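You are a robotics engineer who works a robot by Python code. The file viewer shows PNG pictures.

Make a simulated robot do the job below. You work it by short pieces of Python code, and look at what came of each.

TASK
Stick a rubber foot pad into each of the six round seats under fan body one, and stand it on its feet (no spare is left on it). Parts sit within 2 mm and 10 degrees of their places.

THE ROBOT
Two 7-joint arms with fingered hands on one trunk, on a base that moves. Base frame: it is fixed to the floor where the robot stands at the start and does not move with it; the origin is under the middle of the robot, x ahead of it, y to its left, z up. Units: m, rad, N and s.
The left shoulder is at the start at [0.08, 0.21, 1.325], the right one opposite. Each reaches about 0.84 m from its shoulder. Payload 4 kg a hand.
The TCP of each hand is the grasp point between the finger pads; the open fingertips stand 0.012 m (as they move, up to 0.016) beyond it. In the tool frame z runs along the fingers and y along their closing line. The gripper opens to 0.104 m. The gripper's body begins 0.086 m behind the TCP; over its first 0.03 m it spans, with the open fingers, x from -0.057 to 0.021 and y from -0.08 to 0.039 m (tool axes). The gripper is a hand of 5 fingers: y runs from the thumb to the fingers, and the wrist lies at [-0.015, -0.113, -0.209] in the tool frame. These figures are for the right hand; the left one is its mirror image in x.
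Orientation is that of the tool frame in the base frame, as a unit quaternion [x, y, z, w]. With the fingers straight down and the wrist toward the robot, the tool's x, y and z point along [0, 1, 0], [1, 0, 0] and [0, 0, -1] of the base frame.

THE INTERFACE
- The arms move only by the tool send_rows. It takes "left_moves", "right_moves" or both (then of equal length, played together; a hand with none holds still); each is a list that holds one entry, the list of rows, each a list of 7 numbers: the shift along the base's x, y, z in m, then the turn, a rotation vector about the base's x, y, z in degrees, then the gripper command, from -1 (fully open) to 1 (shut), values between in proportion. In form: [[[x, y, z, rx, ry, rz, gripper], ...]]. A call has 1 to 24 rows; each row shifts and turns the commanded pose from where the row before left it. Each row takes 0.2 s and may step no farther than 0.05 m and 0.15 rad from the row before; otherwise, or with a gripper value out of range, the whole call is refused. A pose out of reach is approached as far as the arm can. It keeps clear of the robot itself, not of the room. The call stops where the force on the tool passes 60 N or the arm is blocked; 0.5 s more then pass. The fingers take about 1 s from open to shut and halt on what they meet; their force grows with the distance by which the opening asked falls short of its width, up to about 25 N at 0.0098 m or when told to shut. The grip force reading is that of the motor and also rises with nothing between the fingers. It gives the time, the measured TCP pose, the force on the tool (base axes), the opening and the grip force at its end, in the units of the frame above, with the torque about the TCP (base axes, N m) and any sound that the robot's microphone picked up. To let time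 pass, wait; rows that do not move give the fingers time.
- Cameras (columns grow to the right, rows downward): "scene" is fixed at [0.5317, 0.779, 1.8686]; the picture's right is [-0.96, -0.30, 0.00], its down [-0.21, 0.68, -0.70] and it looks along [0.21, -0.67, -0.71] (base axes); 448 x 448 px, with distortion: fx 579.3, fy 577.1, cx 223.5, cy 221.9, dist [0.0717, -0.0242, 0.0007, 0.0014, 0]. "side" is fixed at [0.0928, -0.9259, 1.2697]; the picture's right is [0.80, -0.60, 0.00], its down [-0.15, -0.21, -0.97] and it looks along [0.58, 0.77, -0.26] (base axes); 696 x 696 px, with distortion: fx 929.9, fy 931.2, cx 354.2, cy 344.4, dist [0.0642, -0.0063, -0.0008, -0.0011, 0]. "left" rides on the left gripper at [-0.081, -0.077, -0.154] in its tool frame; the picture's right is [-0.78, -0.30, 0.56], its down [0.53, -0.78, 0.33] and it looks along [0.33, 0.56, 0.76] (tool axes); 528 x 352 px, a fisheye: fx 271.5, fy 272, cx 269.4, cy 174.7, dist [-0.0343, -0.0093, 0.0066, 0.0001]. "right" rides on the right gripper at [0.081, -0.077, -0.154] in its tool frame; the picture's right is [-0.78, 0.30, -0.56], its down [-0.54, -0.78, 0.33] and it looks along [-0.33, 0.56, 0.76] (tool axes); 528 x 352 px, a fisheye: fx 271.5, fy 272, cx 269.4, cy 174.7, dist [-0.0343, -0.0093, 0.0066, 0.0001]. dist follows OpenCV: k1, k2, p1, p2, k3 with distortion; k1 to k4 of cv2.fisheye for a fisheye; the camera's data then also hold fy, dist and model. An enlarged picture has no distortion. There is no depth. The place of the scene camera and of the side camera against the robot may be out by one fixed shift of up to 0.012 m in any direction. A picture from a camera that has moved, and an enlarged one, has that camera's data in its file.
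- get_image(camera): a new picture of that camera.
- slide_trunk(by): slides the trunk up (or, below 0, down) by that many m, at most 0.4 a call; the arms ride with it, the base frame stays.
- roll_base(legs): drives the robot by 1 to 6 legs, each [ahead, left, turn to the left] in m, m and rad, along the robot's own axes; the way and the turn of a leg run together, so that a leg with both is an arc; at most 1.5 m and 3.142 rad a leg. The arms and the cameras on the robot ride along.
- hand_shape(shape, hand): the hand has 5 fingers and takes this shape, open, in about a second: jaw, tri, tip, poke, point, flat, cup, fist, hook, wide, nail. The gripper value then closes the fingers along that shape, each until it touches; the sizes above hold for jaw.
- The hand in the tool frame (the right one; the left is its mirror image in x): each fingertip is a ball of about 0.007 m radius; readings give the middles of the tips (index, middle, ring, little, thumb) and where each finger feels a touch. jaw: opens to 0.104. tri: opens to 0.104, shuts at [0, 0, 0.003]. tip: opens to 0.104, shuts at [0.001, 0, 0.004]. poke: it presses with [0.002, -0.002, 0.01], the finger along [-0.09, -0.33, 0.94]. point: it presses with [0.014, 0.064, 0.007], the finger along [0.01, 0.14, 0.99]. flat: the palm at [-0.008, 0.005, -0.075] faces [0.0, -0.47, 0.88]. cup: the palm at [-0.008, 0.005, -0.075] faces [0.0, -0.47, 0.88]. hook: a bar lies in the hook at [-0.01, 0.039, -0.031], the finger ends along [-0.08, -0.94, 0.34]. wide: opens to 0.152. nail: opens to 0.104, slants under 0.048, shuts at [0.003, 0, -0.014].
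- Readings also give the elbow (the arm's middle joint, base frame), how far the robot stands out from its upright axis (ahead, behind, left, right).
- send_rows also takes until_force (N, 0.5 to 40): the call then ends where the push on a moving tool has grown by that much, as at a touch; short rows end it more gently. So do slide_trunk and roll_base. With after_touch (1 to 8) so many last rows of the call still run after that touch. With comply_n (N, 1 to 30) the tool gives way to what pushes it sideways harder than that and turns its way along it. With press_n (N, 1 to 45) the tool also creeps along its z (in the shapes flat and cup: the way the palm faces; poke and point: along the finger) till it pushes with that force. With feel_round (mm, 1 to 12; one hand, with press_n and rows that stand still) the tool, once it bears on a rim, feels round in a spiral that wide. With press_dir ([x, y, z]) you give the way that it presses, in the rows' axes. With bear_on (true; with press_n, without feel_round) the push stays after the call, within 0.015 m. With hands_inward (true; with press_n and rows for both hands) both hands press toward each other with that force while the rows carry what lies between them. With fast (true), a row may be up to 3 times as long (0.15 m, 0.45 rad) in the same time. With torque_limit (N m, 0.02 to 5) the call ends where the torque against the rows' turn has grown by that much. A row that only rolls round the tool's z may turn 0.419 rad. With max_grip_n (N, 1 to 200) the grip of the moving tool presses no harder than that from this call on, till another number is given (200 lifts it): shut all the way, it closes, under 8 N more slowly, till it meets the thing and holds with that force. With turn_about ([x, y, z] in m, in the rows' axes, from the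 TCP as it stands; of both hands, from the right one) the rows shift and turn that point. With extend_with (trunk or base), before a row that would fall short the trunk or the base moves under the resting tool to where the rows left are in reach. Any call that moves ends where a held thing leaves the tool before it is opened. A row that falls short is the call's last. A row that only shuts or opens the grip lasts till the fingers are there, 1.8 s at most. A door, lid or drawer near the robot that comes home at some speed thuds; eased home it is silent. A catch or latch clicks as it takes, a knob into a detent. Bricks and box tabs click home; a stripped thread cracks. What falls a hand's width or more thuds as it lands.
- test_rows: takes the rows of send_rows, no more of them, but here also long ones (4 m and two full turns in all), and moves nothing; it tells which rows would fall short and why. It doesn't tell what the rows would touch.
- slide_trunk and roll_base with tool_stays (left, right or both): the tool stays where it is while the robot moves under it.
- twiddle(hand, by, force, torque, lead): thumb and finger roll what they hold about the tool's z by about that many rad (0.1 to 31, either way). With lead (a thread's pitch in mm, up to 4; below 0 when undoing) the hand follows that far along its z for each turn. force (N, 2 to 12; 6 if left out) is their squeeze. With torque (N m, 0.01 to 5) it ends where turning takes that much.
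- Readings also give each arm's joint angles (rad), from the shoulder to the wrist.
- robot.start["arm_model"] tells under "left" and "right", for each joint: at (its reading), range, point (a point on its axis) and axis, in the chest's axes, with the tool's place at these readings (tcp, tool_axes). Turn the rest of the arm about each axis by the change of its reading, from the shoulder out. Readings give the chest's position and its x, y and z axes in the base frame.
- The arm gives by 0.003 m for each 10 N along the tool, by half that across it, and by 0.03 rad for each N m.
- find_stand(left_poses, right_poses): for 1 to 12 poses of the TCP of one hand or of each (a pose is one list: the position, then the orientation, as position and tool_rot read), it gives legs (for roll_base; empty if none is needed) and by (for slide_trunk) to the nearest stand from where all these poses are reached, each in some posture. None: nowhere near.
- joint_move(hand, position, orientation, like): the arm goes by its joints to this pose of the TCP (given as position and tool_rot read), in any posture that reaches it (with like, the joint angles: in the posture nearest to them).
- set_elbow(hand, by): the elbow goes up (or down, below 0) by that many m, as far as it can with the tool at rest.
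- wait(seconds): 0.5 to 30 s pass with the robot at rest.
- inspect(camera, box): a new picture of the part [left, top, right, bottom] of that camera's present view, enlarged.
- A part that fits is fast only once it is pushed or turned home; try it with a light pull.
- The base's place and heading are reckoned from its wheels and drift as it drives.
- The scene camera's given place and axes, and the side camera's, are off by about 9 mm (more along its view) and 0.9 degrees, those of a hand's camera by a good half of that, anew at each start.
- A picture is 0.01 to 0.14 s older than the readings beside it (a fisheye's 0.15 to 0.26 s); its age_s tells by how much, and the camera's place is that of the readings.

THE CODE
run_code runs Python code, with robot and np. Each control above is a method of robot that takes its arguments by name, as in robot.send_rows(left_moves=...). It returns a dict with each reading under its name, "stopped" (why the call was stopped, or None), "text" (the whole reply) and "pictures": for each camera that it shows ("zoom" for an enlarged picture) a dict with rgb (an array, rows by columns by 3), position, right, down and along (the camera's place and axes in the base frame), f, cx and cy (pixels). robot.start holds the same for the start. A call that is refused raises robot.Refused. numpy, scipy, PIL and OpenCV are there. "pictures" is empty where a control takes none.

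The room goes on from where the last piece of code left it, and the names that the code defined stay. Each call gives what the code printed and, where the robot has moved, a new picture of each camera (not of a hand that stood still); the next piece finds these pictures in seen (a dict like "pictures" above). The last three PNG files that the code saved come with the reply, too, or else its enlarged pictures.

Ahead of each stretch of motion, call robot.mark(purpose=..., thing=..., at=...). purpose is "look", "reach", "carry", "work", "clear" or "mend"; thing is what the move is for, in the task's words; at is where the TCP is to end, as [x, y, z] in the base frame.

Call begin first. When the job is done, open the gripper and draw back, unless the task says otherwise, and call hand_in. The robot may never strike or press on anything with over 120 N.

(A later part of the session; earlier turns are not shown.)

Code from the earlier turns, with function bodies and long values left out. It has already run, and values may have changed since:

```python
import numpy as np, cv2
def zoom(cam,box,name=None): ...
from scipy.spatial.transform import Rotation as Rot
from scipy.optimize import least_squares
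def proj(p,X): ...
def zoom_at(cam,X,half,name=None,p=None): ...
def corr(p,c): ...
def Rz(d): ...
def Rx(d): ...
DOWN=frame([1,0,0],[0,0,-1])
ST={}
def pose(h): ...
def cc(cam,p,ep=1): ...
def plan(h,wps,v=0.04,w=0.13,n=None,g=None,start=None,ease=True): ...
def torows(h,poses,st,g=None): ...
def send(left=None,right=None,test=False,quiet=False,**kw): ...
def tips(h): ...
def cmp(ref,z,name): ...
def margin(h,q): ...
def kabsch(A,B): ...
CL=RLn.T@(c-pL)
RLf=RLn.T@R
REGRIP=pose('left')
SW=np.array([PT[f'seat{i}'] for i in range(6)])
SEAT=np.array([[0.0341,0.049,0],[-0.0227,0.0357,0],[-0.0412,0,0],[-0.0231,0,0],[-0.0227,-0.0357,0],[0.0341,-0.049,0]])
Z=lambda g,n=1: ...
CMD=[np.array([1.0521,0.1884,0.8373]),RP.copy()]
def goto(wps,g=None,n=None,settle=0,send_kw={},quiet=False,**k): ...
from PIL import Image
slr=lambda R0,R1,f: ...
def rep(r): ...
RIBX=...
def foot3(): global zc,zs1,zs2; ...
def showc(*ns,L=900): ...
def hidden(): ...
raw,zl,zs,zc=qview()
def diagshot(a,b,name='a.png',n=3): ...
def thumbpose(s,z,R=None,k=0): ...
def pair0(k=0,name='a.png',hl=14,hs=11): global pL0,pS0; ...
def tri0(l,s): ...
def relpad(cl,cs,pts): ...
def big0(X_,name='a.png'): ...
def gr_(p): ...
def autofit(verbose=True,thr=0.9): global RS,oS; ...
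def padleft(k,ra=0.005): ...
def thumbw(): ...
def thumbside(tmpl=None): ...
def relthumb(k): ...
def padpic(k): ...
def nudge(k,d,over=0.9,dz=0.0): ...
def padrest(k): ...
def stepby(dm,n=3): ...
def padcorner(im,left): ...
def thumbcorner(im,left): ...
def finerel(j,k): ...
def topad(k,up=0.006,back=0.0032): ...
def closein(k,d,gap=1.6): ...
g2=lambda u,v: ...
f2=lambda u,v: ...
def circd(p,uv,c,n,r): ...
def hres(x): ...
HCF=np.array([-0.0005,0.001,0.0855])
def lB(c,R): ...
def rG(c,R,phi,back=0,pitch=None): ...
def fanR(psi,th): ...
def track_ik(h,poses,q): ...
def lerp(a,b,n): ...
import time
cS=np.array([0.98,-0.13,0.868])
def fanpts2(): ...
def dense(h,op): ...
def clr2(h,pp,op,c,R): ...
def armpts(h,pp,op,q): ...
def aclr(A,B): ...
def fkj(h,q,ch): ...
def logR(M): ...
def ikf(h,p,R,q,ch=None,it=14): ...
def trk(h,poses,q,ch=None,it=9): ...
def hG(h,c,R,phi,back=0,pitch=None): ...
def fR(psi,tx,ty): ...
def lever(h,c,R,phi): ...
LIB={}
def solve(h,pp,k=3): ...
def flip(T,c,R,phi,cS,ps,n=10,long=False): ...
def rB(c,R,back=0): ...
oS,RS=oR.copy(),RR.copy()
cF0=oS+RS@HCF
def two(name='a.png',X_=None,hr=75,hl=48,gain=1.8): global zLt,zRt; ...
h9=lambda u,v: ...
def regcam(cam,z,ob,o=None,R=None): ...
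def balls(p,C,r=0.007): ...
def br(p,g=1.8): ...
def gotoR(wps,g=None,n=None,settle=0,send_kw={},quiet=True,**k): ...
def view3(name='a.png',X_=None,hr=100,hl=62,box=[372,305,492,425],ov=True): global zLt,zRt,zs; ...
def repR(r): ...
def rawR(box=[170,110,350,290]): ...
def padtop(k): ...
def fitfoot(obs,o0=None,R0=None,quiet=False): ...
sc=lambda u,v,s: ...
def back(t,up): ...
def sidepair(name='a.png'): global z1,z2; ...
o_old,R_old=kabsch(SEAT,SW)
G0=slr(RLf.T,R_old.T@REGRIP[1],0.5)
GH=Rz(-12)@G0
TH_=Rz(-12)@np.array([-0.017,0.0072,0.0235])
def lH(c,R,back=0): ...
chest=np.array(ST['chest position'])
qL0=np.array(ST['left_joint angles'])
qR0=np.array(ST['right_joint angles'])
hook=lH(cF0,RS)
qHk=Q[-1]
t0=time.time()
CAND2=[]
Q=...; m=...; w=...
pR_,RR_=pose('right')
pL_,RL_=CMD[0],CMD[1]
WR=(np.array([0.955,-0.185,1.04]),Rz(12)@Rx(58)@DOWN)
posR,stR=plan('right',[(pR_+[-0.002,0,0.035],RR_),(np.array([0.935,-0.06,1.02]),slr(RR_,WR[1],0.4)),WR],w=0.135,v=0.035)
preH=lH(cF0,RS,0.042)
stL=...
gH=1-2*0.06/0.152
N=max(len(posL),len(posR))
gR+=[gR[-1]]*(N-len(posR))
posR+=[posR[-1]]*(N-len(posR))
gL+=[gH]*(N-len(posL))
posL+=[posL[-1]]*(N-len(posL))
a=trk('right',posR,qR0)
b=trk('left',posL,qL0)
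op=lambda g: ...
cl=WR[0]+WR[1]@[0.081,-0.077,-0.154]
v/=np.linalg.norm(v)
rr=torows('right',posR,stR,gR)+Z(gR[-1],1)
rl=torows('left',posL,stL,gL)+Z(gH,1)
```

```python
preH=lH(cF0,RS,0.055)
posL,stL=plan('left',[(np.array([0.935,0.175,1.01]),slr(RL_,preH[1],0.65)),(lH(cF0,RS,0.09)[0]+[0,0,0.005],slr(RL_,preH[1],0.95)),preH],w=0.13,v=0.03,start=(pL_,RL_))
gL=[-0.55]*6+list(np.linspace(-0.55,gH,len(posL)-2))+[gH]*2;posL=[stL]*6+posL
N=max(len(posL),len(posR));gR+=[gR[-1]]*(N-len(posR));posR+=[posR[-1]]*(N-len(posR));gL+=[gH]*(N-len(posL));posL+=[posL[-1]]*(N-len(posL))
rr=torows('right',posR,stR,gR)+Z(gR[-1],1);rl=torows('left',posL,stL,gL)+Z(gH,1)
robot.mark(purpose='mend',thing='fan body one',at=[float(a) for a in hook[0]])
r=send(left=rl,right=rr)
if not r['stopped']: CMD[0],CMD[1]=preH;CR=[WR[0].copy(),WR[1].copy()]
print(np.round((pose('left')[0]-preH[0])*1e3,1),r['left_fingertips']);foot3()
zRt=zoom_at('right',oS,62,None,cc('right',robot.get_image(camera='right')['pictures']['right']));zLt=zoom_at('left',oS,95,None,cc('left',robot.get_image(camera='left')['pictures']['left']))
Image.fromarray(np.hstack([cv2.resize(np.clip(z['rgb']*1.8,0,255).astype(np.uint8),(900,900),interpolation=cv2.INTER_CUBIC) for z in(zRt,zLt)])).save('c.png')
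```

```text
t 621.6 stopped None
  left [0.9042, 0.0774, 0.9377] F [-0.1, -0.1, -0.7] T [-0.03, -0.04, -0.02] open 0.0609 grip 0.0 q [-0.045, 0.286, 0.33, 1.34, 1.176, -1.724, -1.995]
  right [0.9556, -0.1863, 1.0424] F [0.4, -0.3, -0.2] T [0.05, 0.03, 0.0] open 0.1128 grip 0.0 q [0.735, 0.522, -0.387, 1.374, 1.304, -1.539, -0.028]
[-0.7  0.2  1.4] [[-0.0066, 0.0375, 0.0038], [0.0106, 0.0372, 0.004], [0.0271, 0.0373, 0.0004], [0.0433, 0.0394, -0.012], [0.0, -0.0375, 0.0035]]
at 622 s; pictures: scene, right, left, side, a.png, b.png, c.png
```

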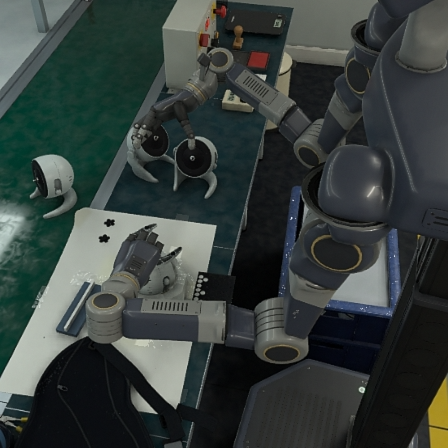

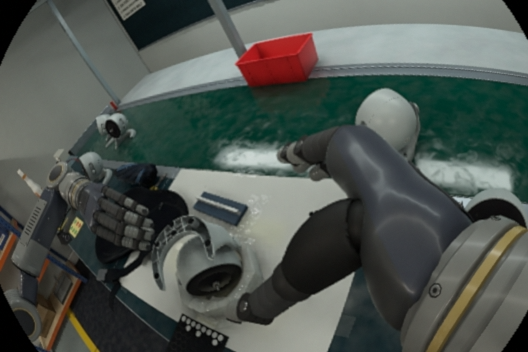

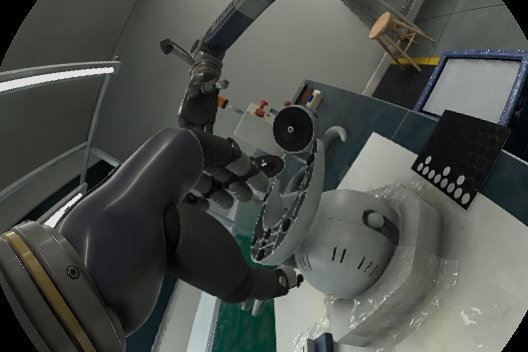

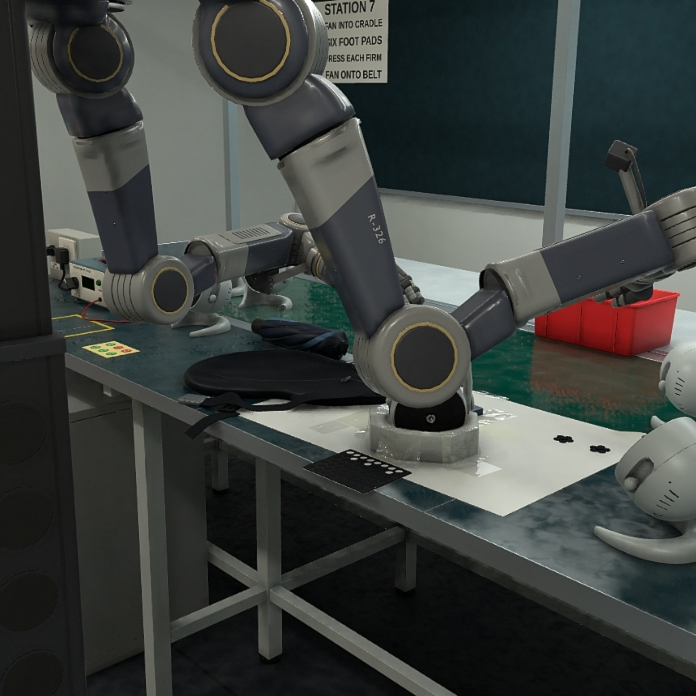

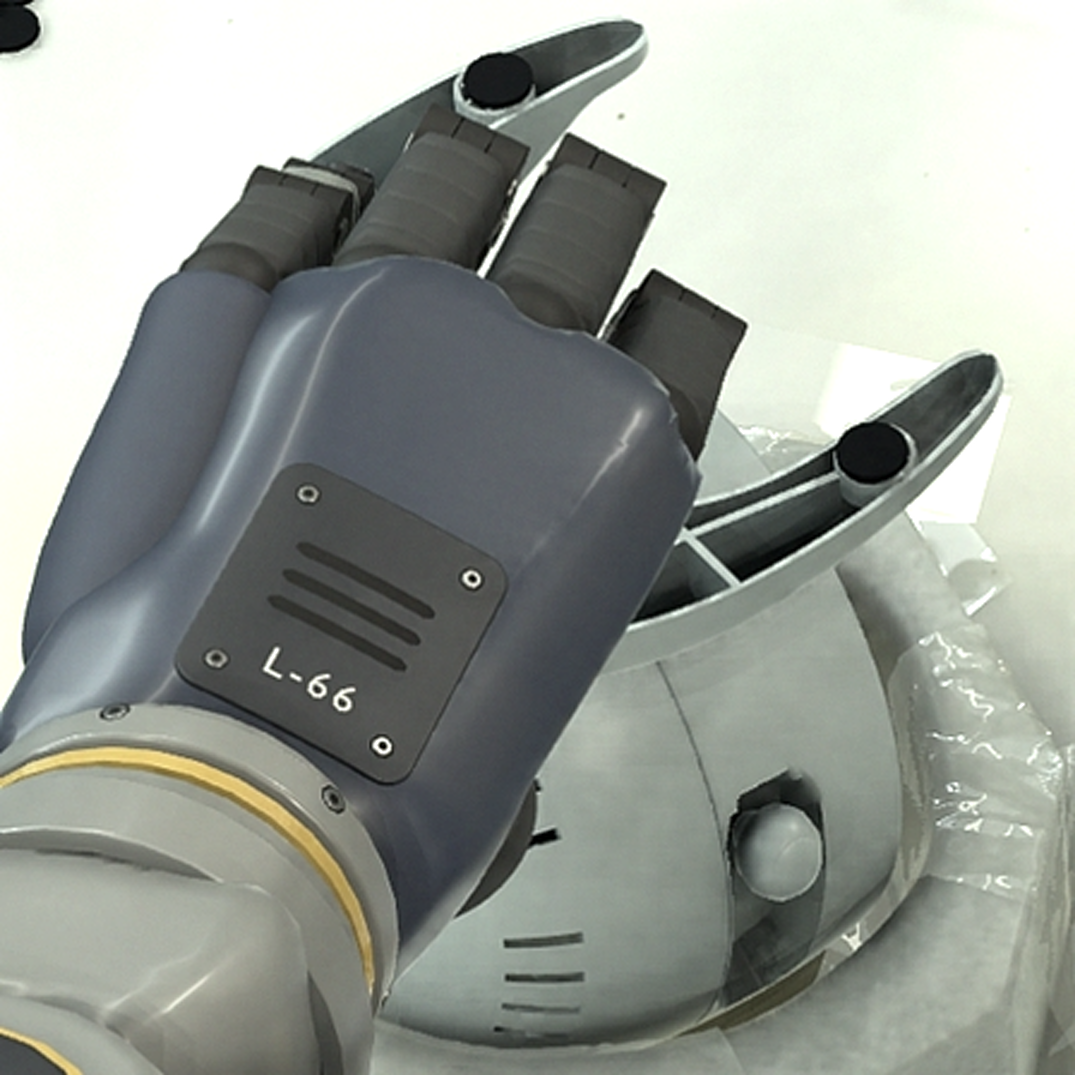

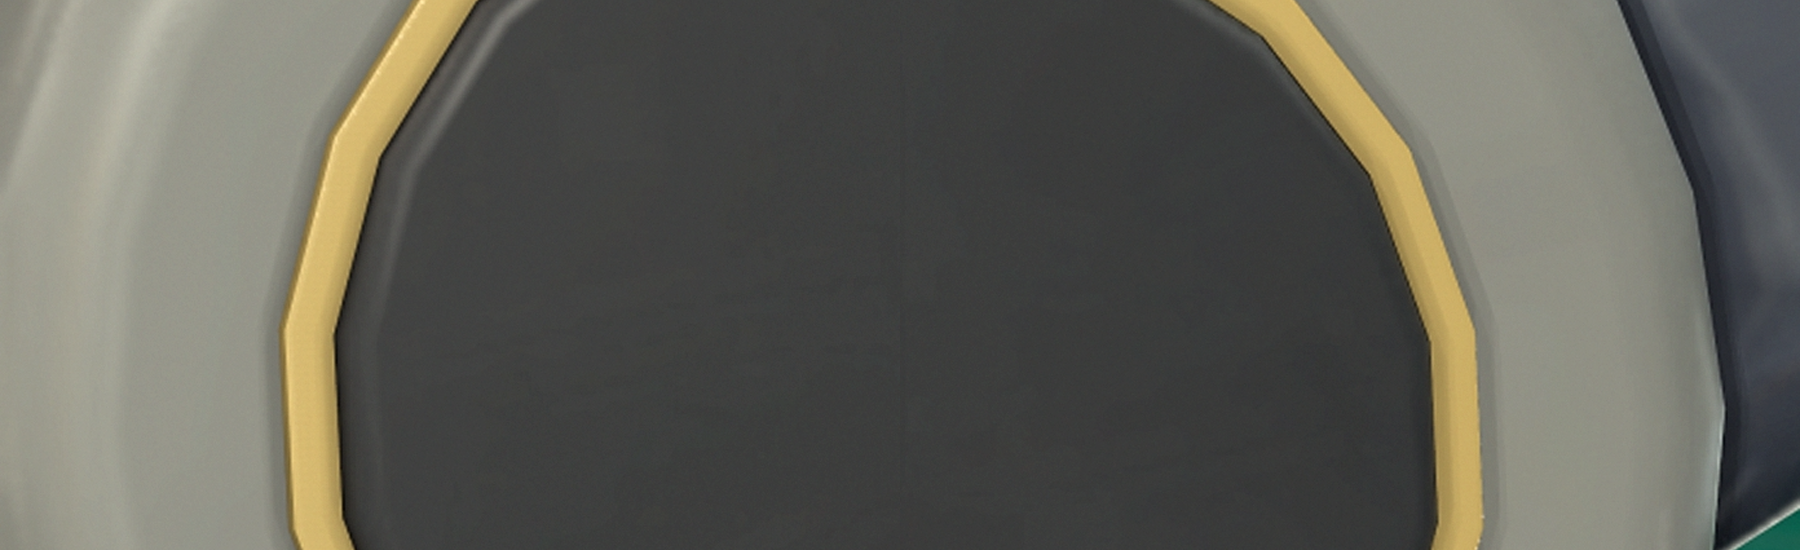

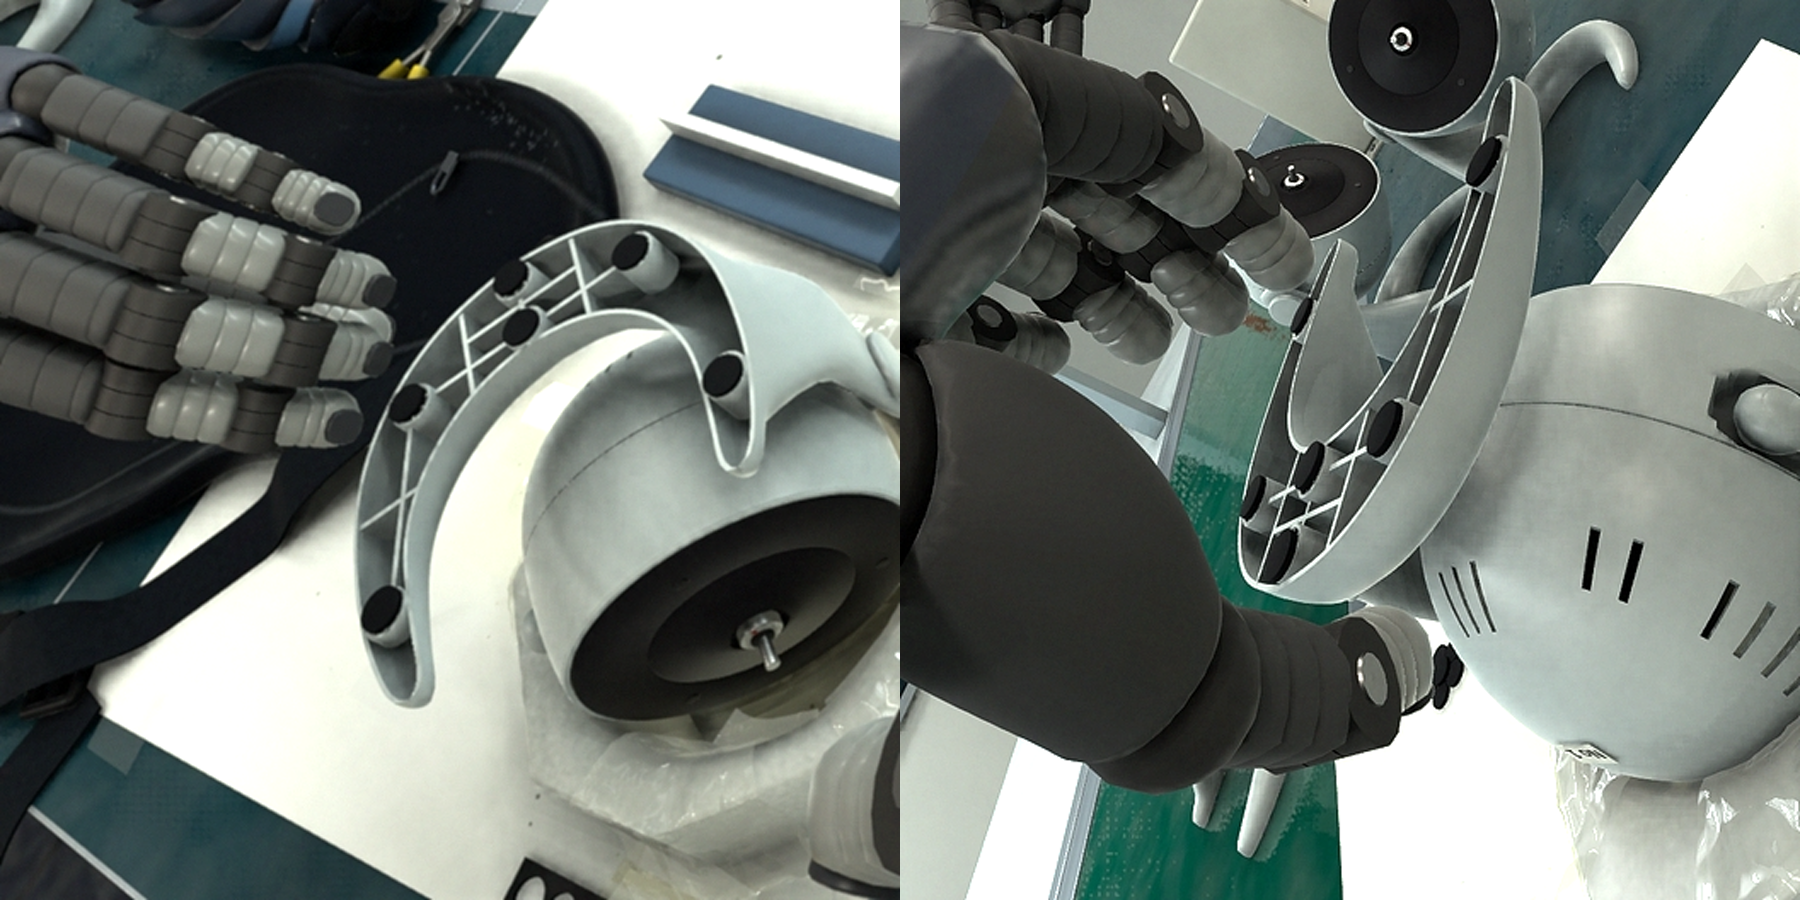

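```python
def shiftc(p,x):
    q=corr(p,np.r_[0,0,0,x[3:6]]);q['position']=q['position']+x[:3];return q
def fitfoot2(obs,o0,R0,sig=(0.0015,0.005)):
    """obs: (cam name, picture, foot point or pad index, uv, sigma); hand cameras get their own small pose errors"""
    def mk(x): return o0+x[:3],Rot.from_rotvec(x[3:6]).as_matrix()@R0
    def f(x):
        o,R=mk(x);r=[]
        for cam,p,P_,uv,sg in obs:
            if cam=='left': p=shiftc(p,x[6:12])
            if cam=='right': p=shiftc(p,x[12:18])
            r.append((proj(p,o+R@(padtop(P_) if np.isscalar(P_) else np.array(P_)))[0]-uv)/sg)
        return np.concatenate(r+[x[6:9]/sig[0],x[9:12]/sig[1],x[12:15]/sig[0],x[15:18]/sig[1]])
    s=least_squares(f,np.zeros(18),x_scale=([.001]*3+[.01]*3)*3,loss='soft_l1');o,R=mk(s.x)
    print('res',np.round(s.fun[:-12],1),'\ncam err',np.round(s.x[6:]*1e3,1),'\nturn (foot axes)',np.round(np.degrees(R0.T@s.x[3:6]),1),'head',np.round(o+R@HCF,4),'tilt',round(np.degrees(np.arccos(abs(R[2,2]))),1))
    return o,R,s.x[6:12],s.x[12:]
pr,pl,pc_=cc('right',zRt),cc('left',zLt),cc('scene',zc)
obs=[('right',pr,k,h9(u,v),1) for k,u,v in[(0,381,609),(1,405,402),(2,509,277),(3,519,326),(4,630,251),(5,722,374)]]+[('left',pl,k,h9(u,v),1) for k,u,v in[(0,584,160),(1,482,427),(2,378,556),(3,407,466),(4,352,497),(5,402,315)]]+[('scene',pc_,5,sc(497,78,2.4),0.6),('scene',pc_,0,sc(872,449,2.4),0.6),('scene',pc_,RIBX['c'],sc(688,537,2.4),0.8)]
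oS,RS,xl,xr=fitfoot2(obs,oS,RS);cF0=oS+RS@HCF
print('tips',np.round((tips('left')-oS)@RS*1e3,1).tolist())
hook=lH(cF0,RS);print(np.round(hook[0],4),np.round(hook[1],2),np.round(np.degrees(Rot.from_matrix(hook[1]@pose('left')[1].T).as_rotvec()),1))
TO=np.array(ST['left_fingertips']);TS=np.array([[-0.006,0.0145,0.004],[0.011,0.010,0.004],[0.027,0.010,0],[0.042,0.01,-0.012],[0,-0.0155,0.003]])
for T_ in(TO,TS): print(np.round((TH_+T_@GH.T)*1e3,1).tolist())
```

```text
res [-0.  -0.5 -0.   0.9 -0.2  0.4  0.5 -0.4 -0.7 -0.3  0.3  0.2 -0.5 -0.
  0.2 -0.3  0.6 -0.8 -0.1  0.8 -0.5  0.6 -0.  -0.1  0.3  0.   0.1  0.9
 -0.5 -2.2] 
cam err [ 0.5 -0.3  0.5 -1.9 -4.4 -2.2  0.1  0.3 -0.1 -0.  -1.3 -1.1] 
turn (foot axes) [-2.3 -5.2  4. ] head [0.9238 0.0232 0.8367] tilt 1.4
tips [[0.7, 37.6, -30.2], [-7.7, 24.0, -36.3], [-16.6, 12.8, -45.4], [-26.3, 6.2, -62.2], [-64.5, 52.3, 4.5]]
[0.9228 0.042  0.8983] [[ 0.91 -0.3   0.3 ]
 [-0.12 -0.86 -0.5 ]
 [ 0.4   0.42 -0.81]] [ 6.  -1.3 -4. ]
[[21.7, 6.0, 14.0], [14.9, -8.4, 7.6], [7.7, -20.5, -1.8], [0.2, -28.3, -19.2], [-47.5, 17.0, 41.6]]
[[1.1, 10.4, 23.3], [-9.5, -2.8, 18.5], [-16.6, -14.2, 9.0], [-25.4, -20.8, -6.8], [-28.1, 12.5, 32.3]]
at 622 s; pictures: none, as the robot has not moved
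```

```python
hk=(hook[0]-RS[:,2]*0.0025,hook[1]);w1=(hk[0]-hk[1][:,2]*0.03,hook[1])
poses,st=plan('left',[w1,hk],start=(CMD[0],CMD[1]),n=7);print([min(clr2('left',p,0.06,cF0,RS).values()) for p in poses])
robot.mark(purpose='reach',thing='fan body one',at=[float(a) for a in hk[0]])
r=goto([w1,hk],n=7,settle=2,quiet=True);rep(r)
print('tips',np.round((tips('left')-oS)@RS*1e3,1).tolist())
def two2(name='a.png',X_=None,hr=50,hl=95,gain=1.8):
    global zRt,zLt
    X_=oS if X_ is None else X_
    zRt=zoom_at('right',X_,hr,None,cc('right',robot.get_image(camera='right')['pictures']['right']));zLt=zoom_at('left',X_,hl,None,cc('left',robot.get_image(camera='left')['pictures']['left']))
    Image.fromarray(np.hstack([cv2.resize(np.clip(255*(z['rgb']/255*gain)**0.85,0,255).astype(np.uint8),(900,900),interpolation=cv2.INTER_CUBIC) for z in(zRt,zLt)])).save(name)
two2()
```

```text
[21, 18, 14, 10, 7, 5, 5]
None F foot [ 0.4  0.2 -0.3] torque tool [ 0.01 -0.01  0.02] open 0.0609 tcp foot [-15.8   8.9  21. ]
tips [[20.9, 4.4, 11.3], [14.1, -10.1, 5.0], [6.9, -22.2, -4.4], [-0.7, -30.0, -21.7], [-48.1, 15.3, 39.3]]
at 624 s; pictures: scene, left, side, a.png
```

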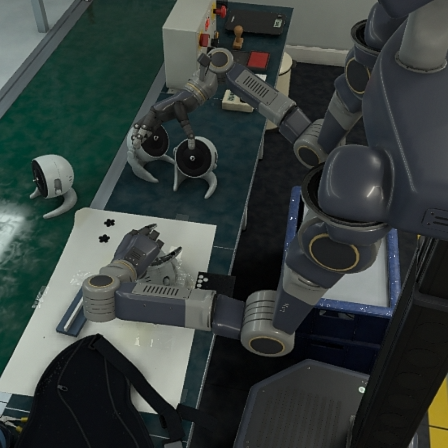

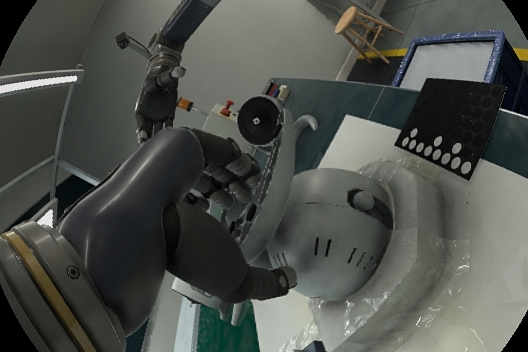

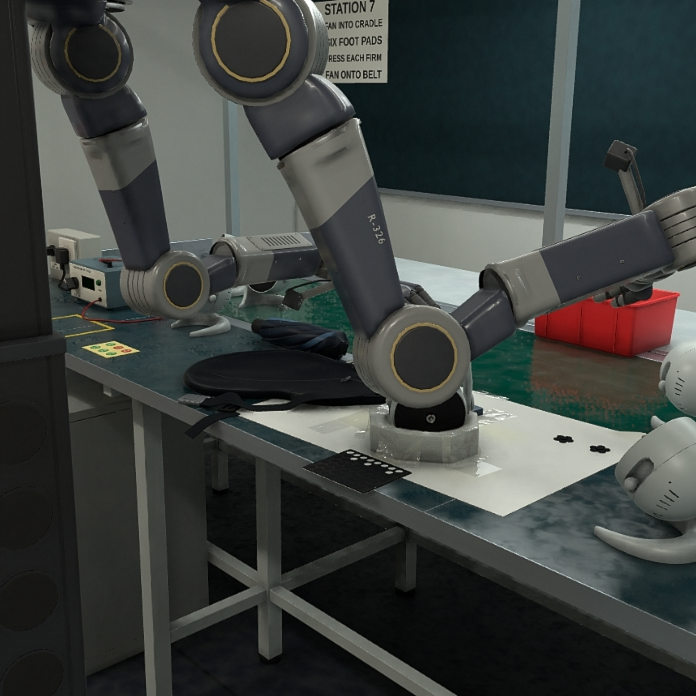

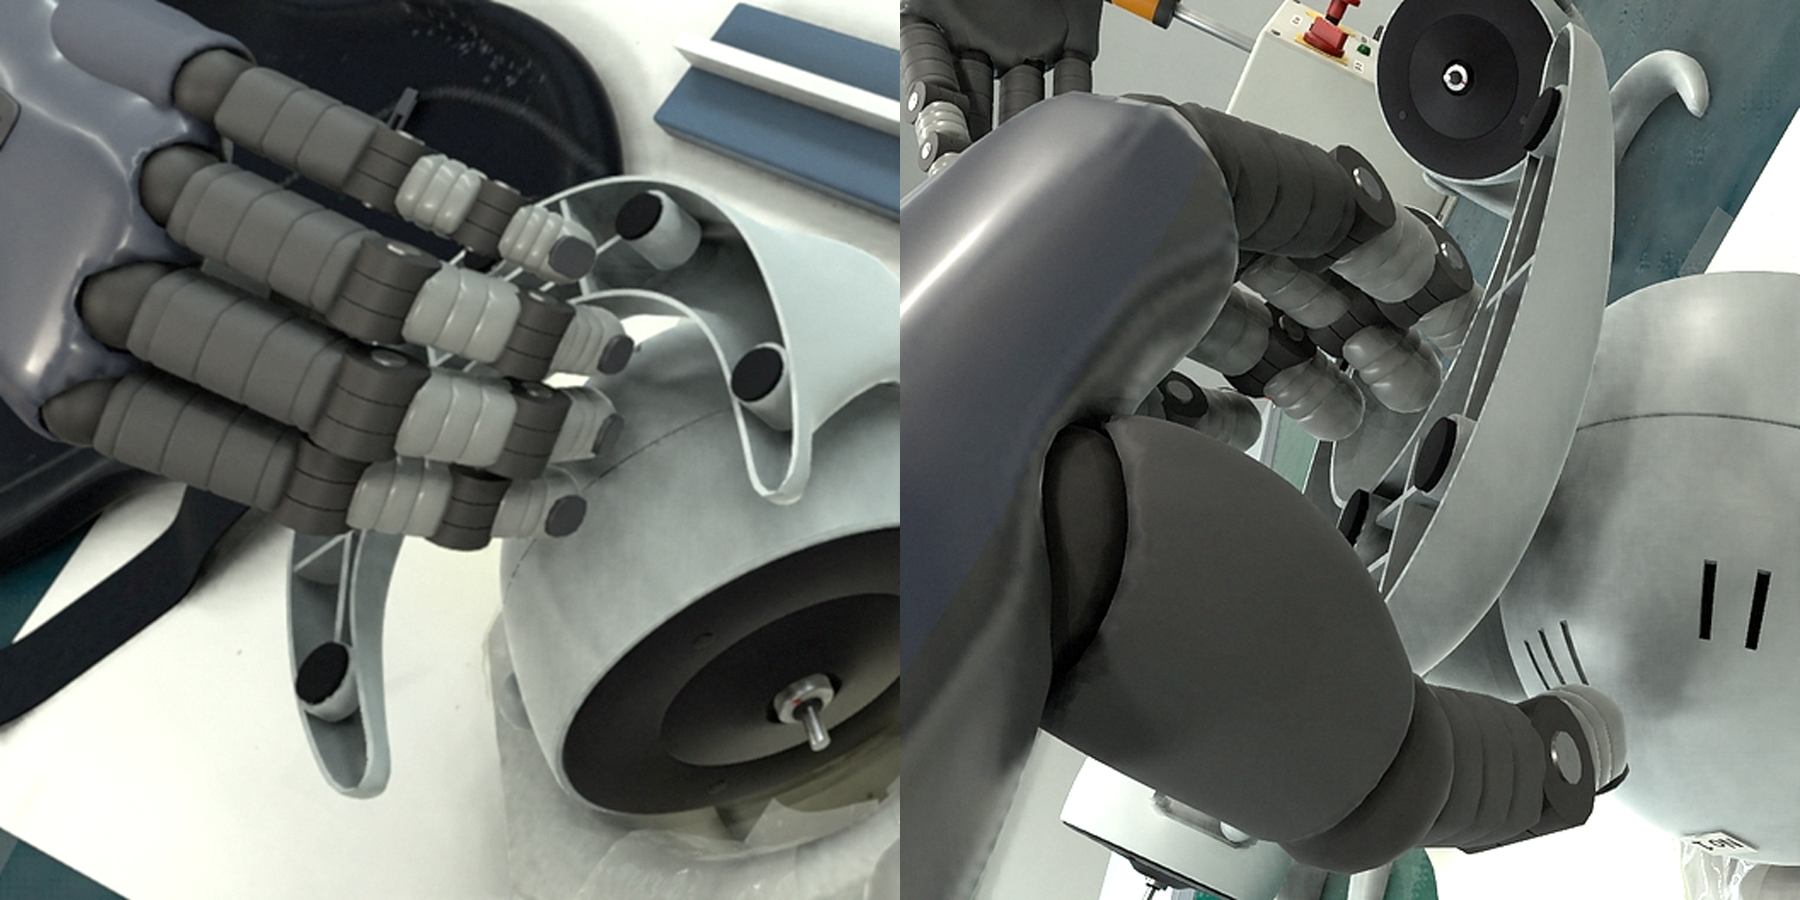

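```python
gop=lambda o:1-2*o/0.152
r=goto([(CMD[0]+RS@np.array([0,0.0012,0.0015]),CMD[1])],g=[gop(0.05),gop(0.038)],n=2,quiet=True)
r=send(left=Z(gop(0.028),3),quiet=True,max_grip_n=200);rep(r)
print('tips',np.round((tips('left')-oS)@RS*1e3,1).tolist(),r['left_grip_force']);two2()
```

```text
None F foot [0.  0.3 0.2] torque tool [-0.07  0.01  0.01] open 0.0283 tcp foot [-13.8  11.9  21.8]
  touch foot [ -8.1 -18.6   1.9]
  touch foot [-33.   19.2  21.4]
tips [[5.5, 11.7, 19.1], [0.3, -3.7, 12.7], [-2.9, -16.5, 1.2], [-17.6, -21.8, -12.4], [-30.2, 15.1, 31.2]] 2.9
at 626 s; pictures: scene, left, side, a.png
```

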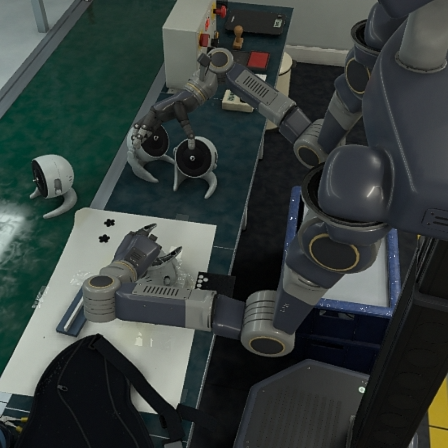

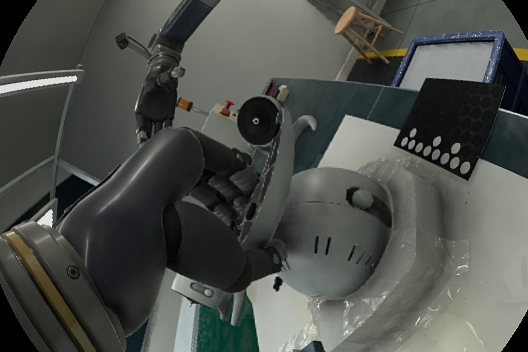

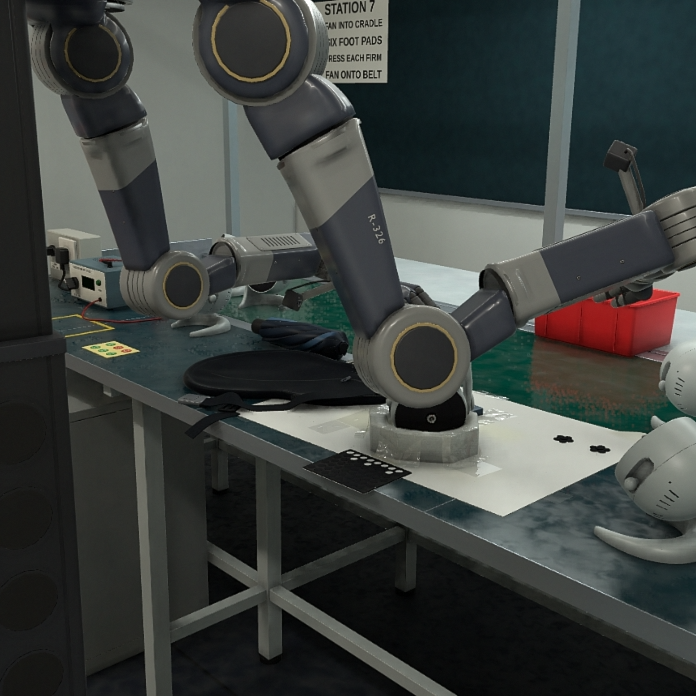

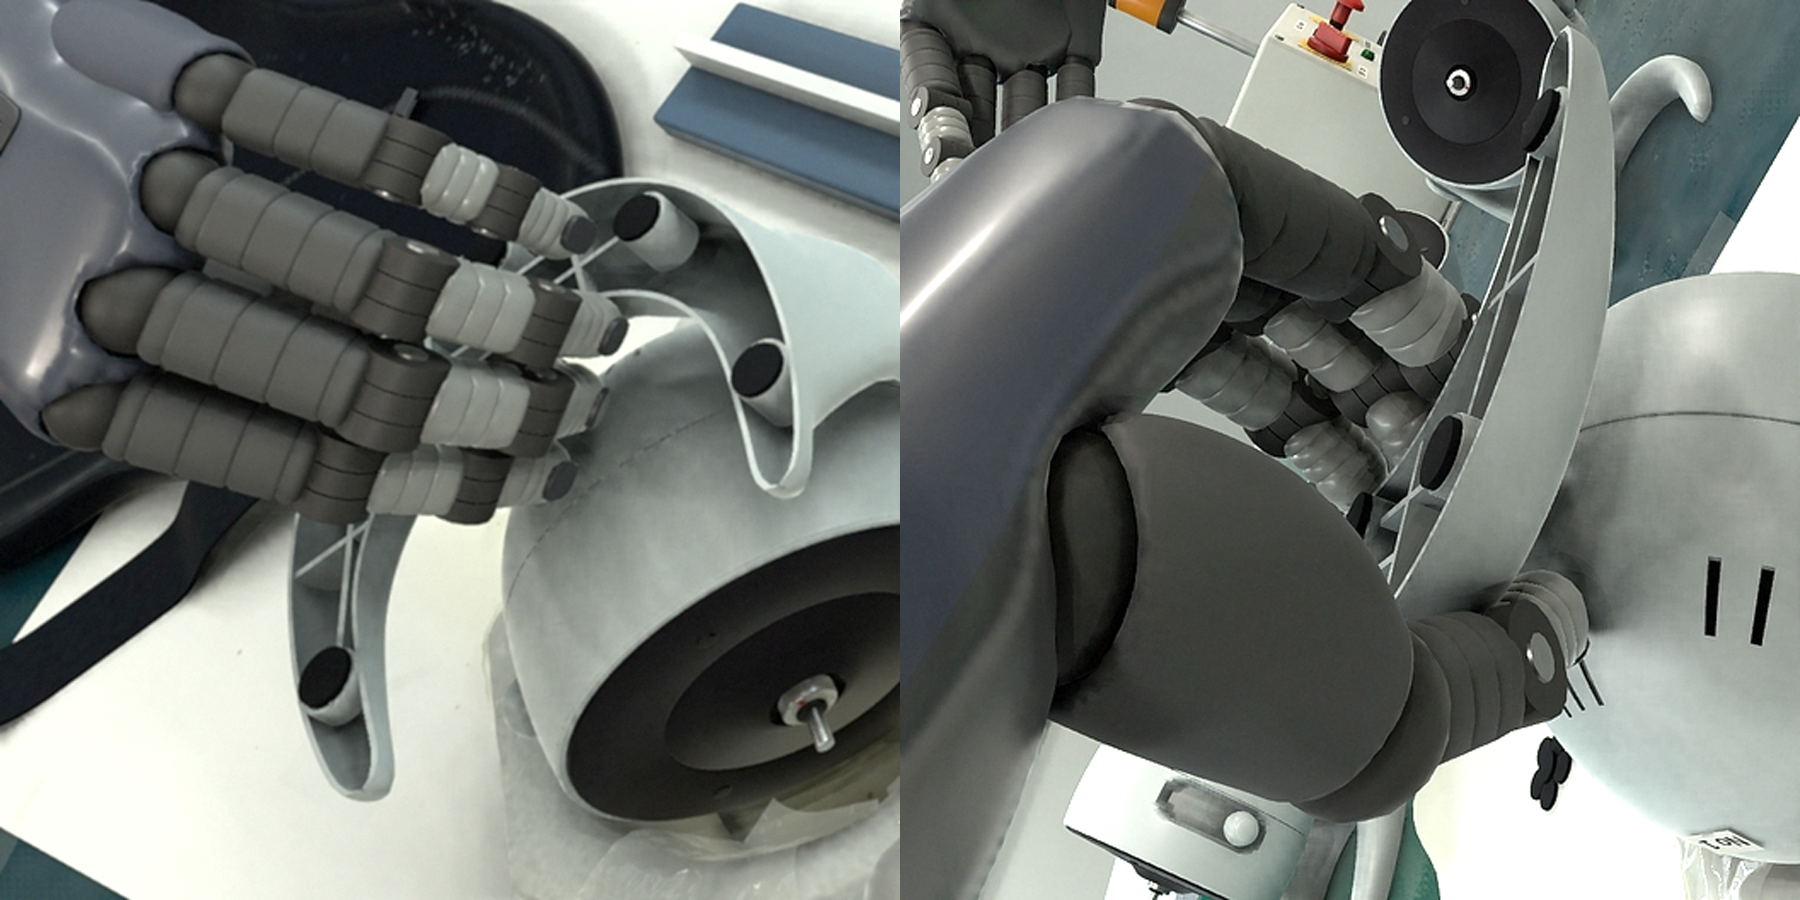

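```python
r=send(left=[[0]*6+[gop(0.02)],[0]*6+[gop(0.012)],[0]*6+[1.0]]+Z(1.0,2),quiet=True);rep(r)
print('tips',np.round((tips('left')-oS)@RS*1e3,1).tolist(),r['left_grip_force'],r.get('left_touch'));two2()
```

```text
None F foot [0.5 0.3 0. ] torque tool [ 0.08 -0.04 -0.01] open 0.0201 tcp foot [-15.   11.6  22.1]
  touch foot [ 2.9 26.9 -1.2]
  touch foot [-13.2  -1.6  11.6]
  touch foot [ -7.1 -17.    1. ]
  touch foot [-24.3  17.7  22.7]
tips [[-1.1, 13.3, 21.5], [-7.4, -1.5, 14.3], [-2.1, -16.7, 1.0], [-22.1, -20.6, -10.1], [-21.8, 16.0, 25.2]] 17.4 [[-0.0108, 0.022, -0.0223], [0.0144, 0.0088, -0.0017], [0.0291, 0.0219, -0.0013], None, [-0.0018, -0.0098, -0.005]]
at 628 s; pictures: scene, left, side, a.png
```

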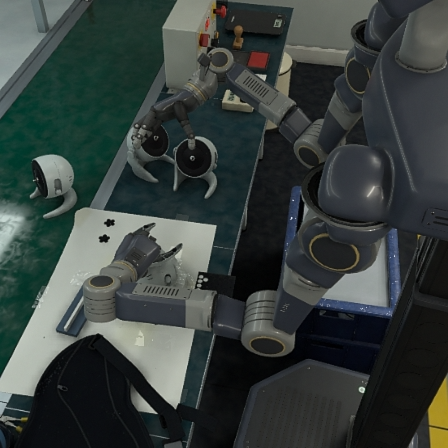

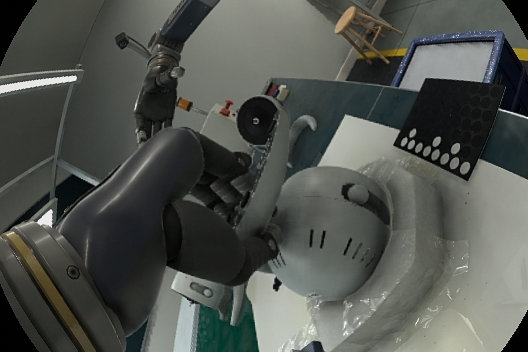

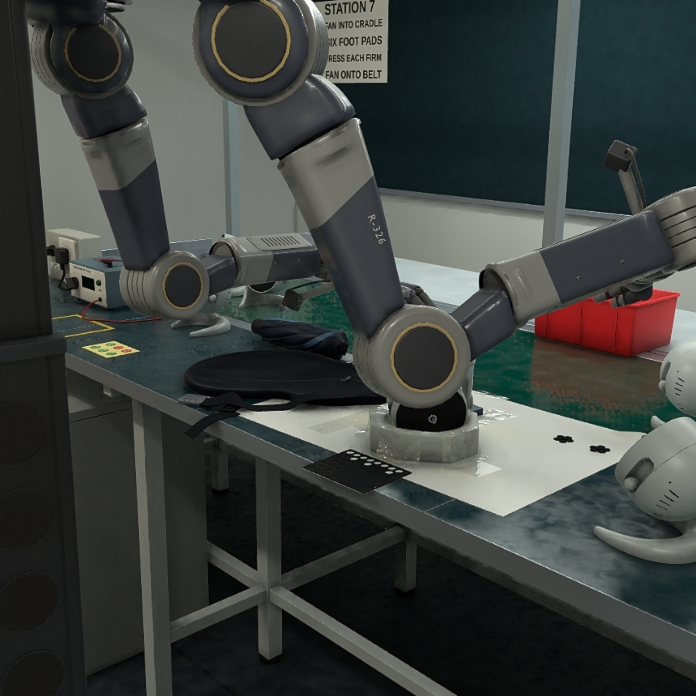

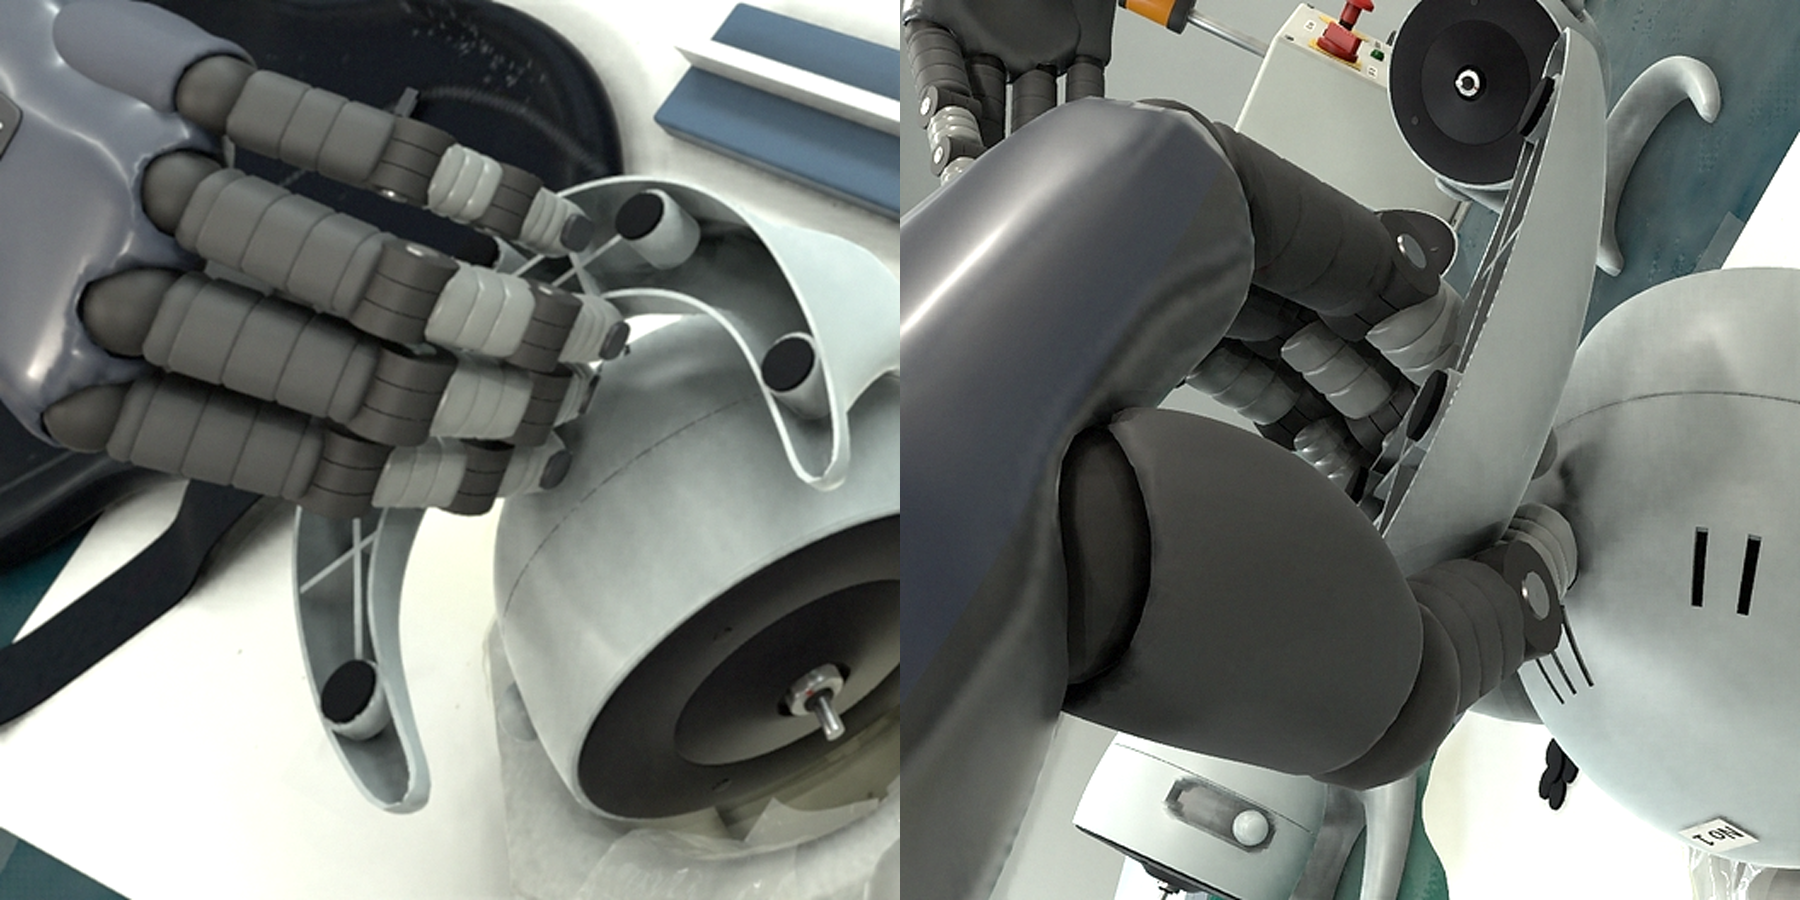

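```python
BOXL=[200,90,400,310];refL=zoom('left',BOXL)
robot.mark(purpose='carry',thing='fan body one',at=[0.96,-0.09,1.19])
r=goto([(CMD[0]+[0,0,0.015],CMD[1])],g=1.0,n=5,settle=4,quiet=True);rep(r);print(r['left_mean force'],r['left_grip_force'],r.get('left_touch'),r['left_fingertips'])
z_=zoom('left',BOXL);cmp(refL,z_,'b.png');two2()
```

```text
None F foot [0.1 0.  3.1] torque tool [ 0.06 -0.02  0.  ] open 0.0198 tcp foot [-13.7  11.1   7.2]
  touch foot [  3.5  24.2 -16.3]
  touch foot [-11.8  -1.2  -3.2]
  touch foot [ -6.9 -17.2 -13.4]
  touch foot [-23.   16.8   7.3]
[-0.05, -0.13, -3.1] 25.5 [[-0.0086, 0.022, -0.0215], [0.0136, 0.0086, -0.002], [0.0291, 0.0206, -0.0013], None, [-0.0013, -0.0095, -0.0051]] [[-0.0053, 0.0098, 0.0009], [0.0112, 0.0118, 0.0007], [0.0269, 0.0254, 0.0003], [0.0421, 0.0139, -0.0126], [-0.001, -0.0068, -0.0012]]
at 630 s; pictures: scene, left, side, b.png, a.png
```

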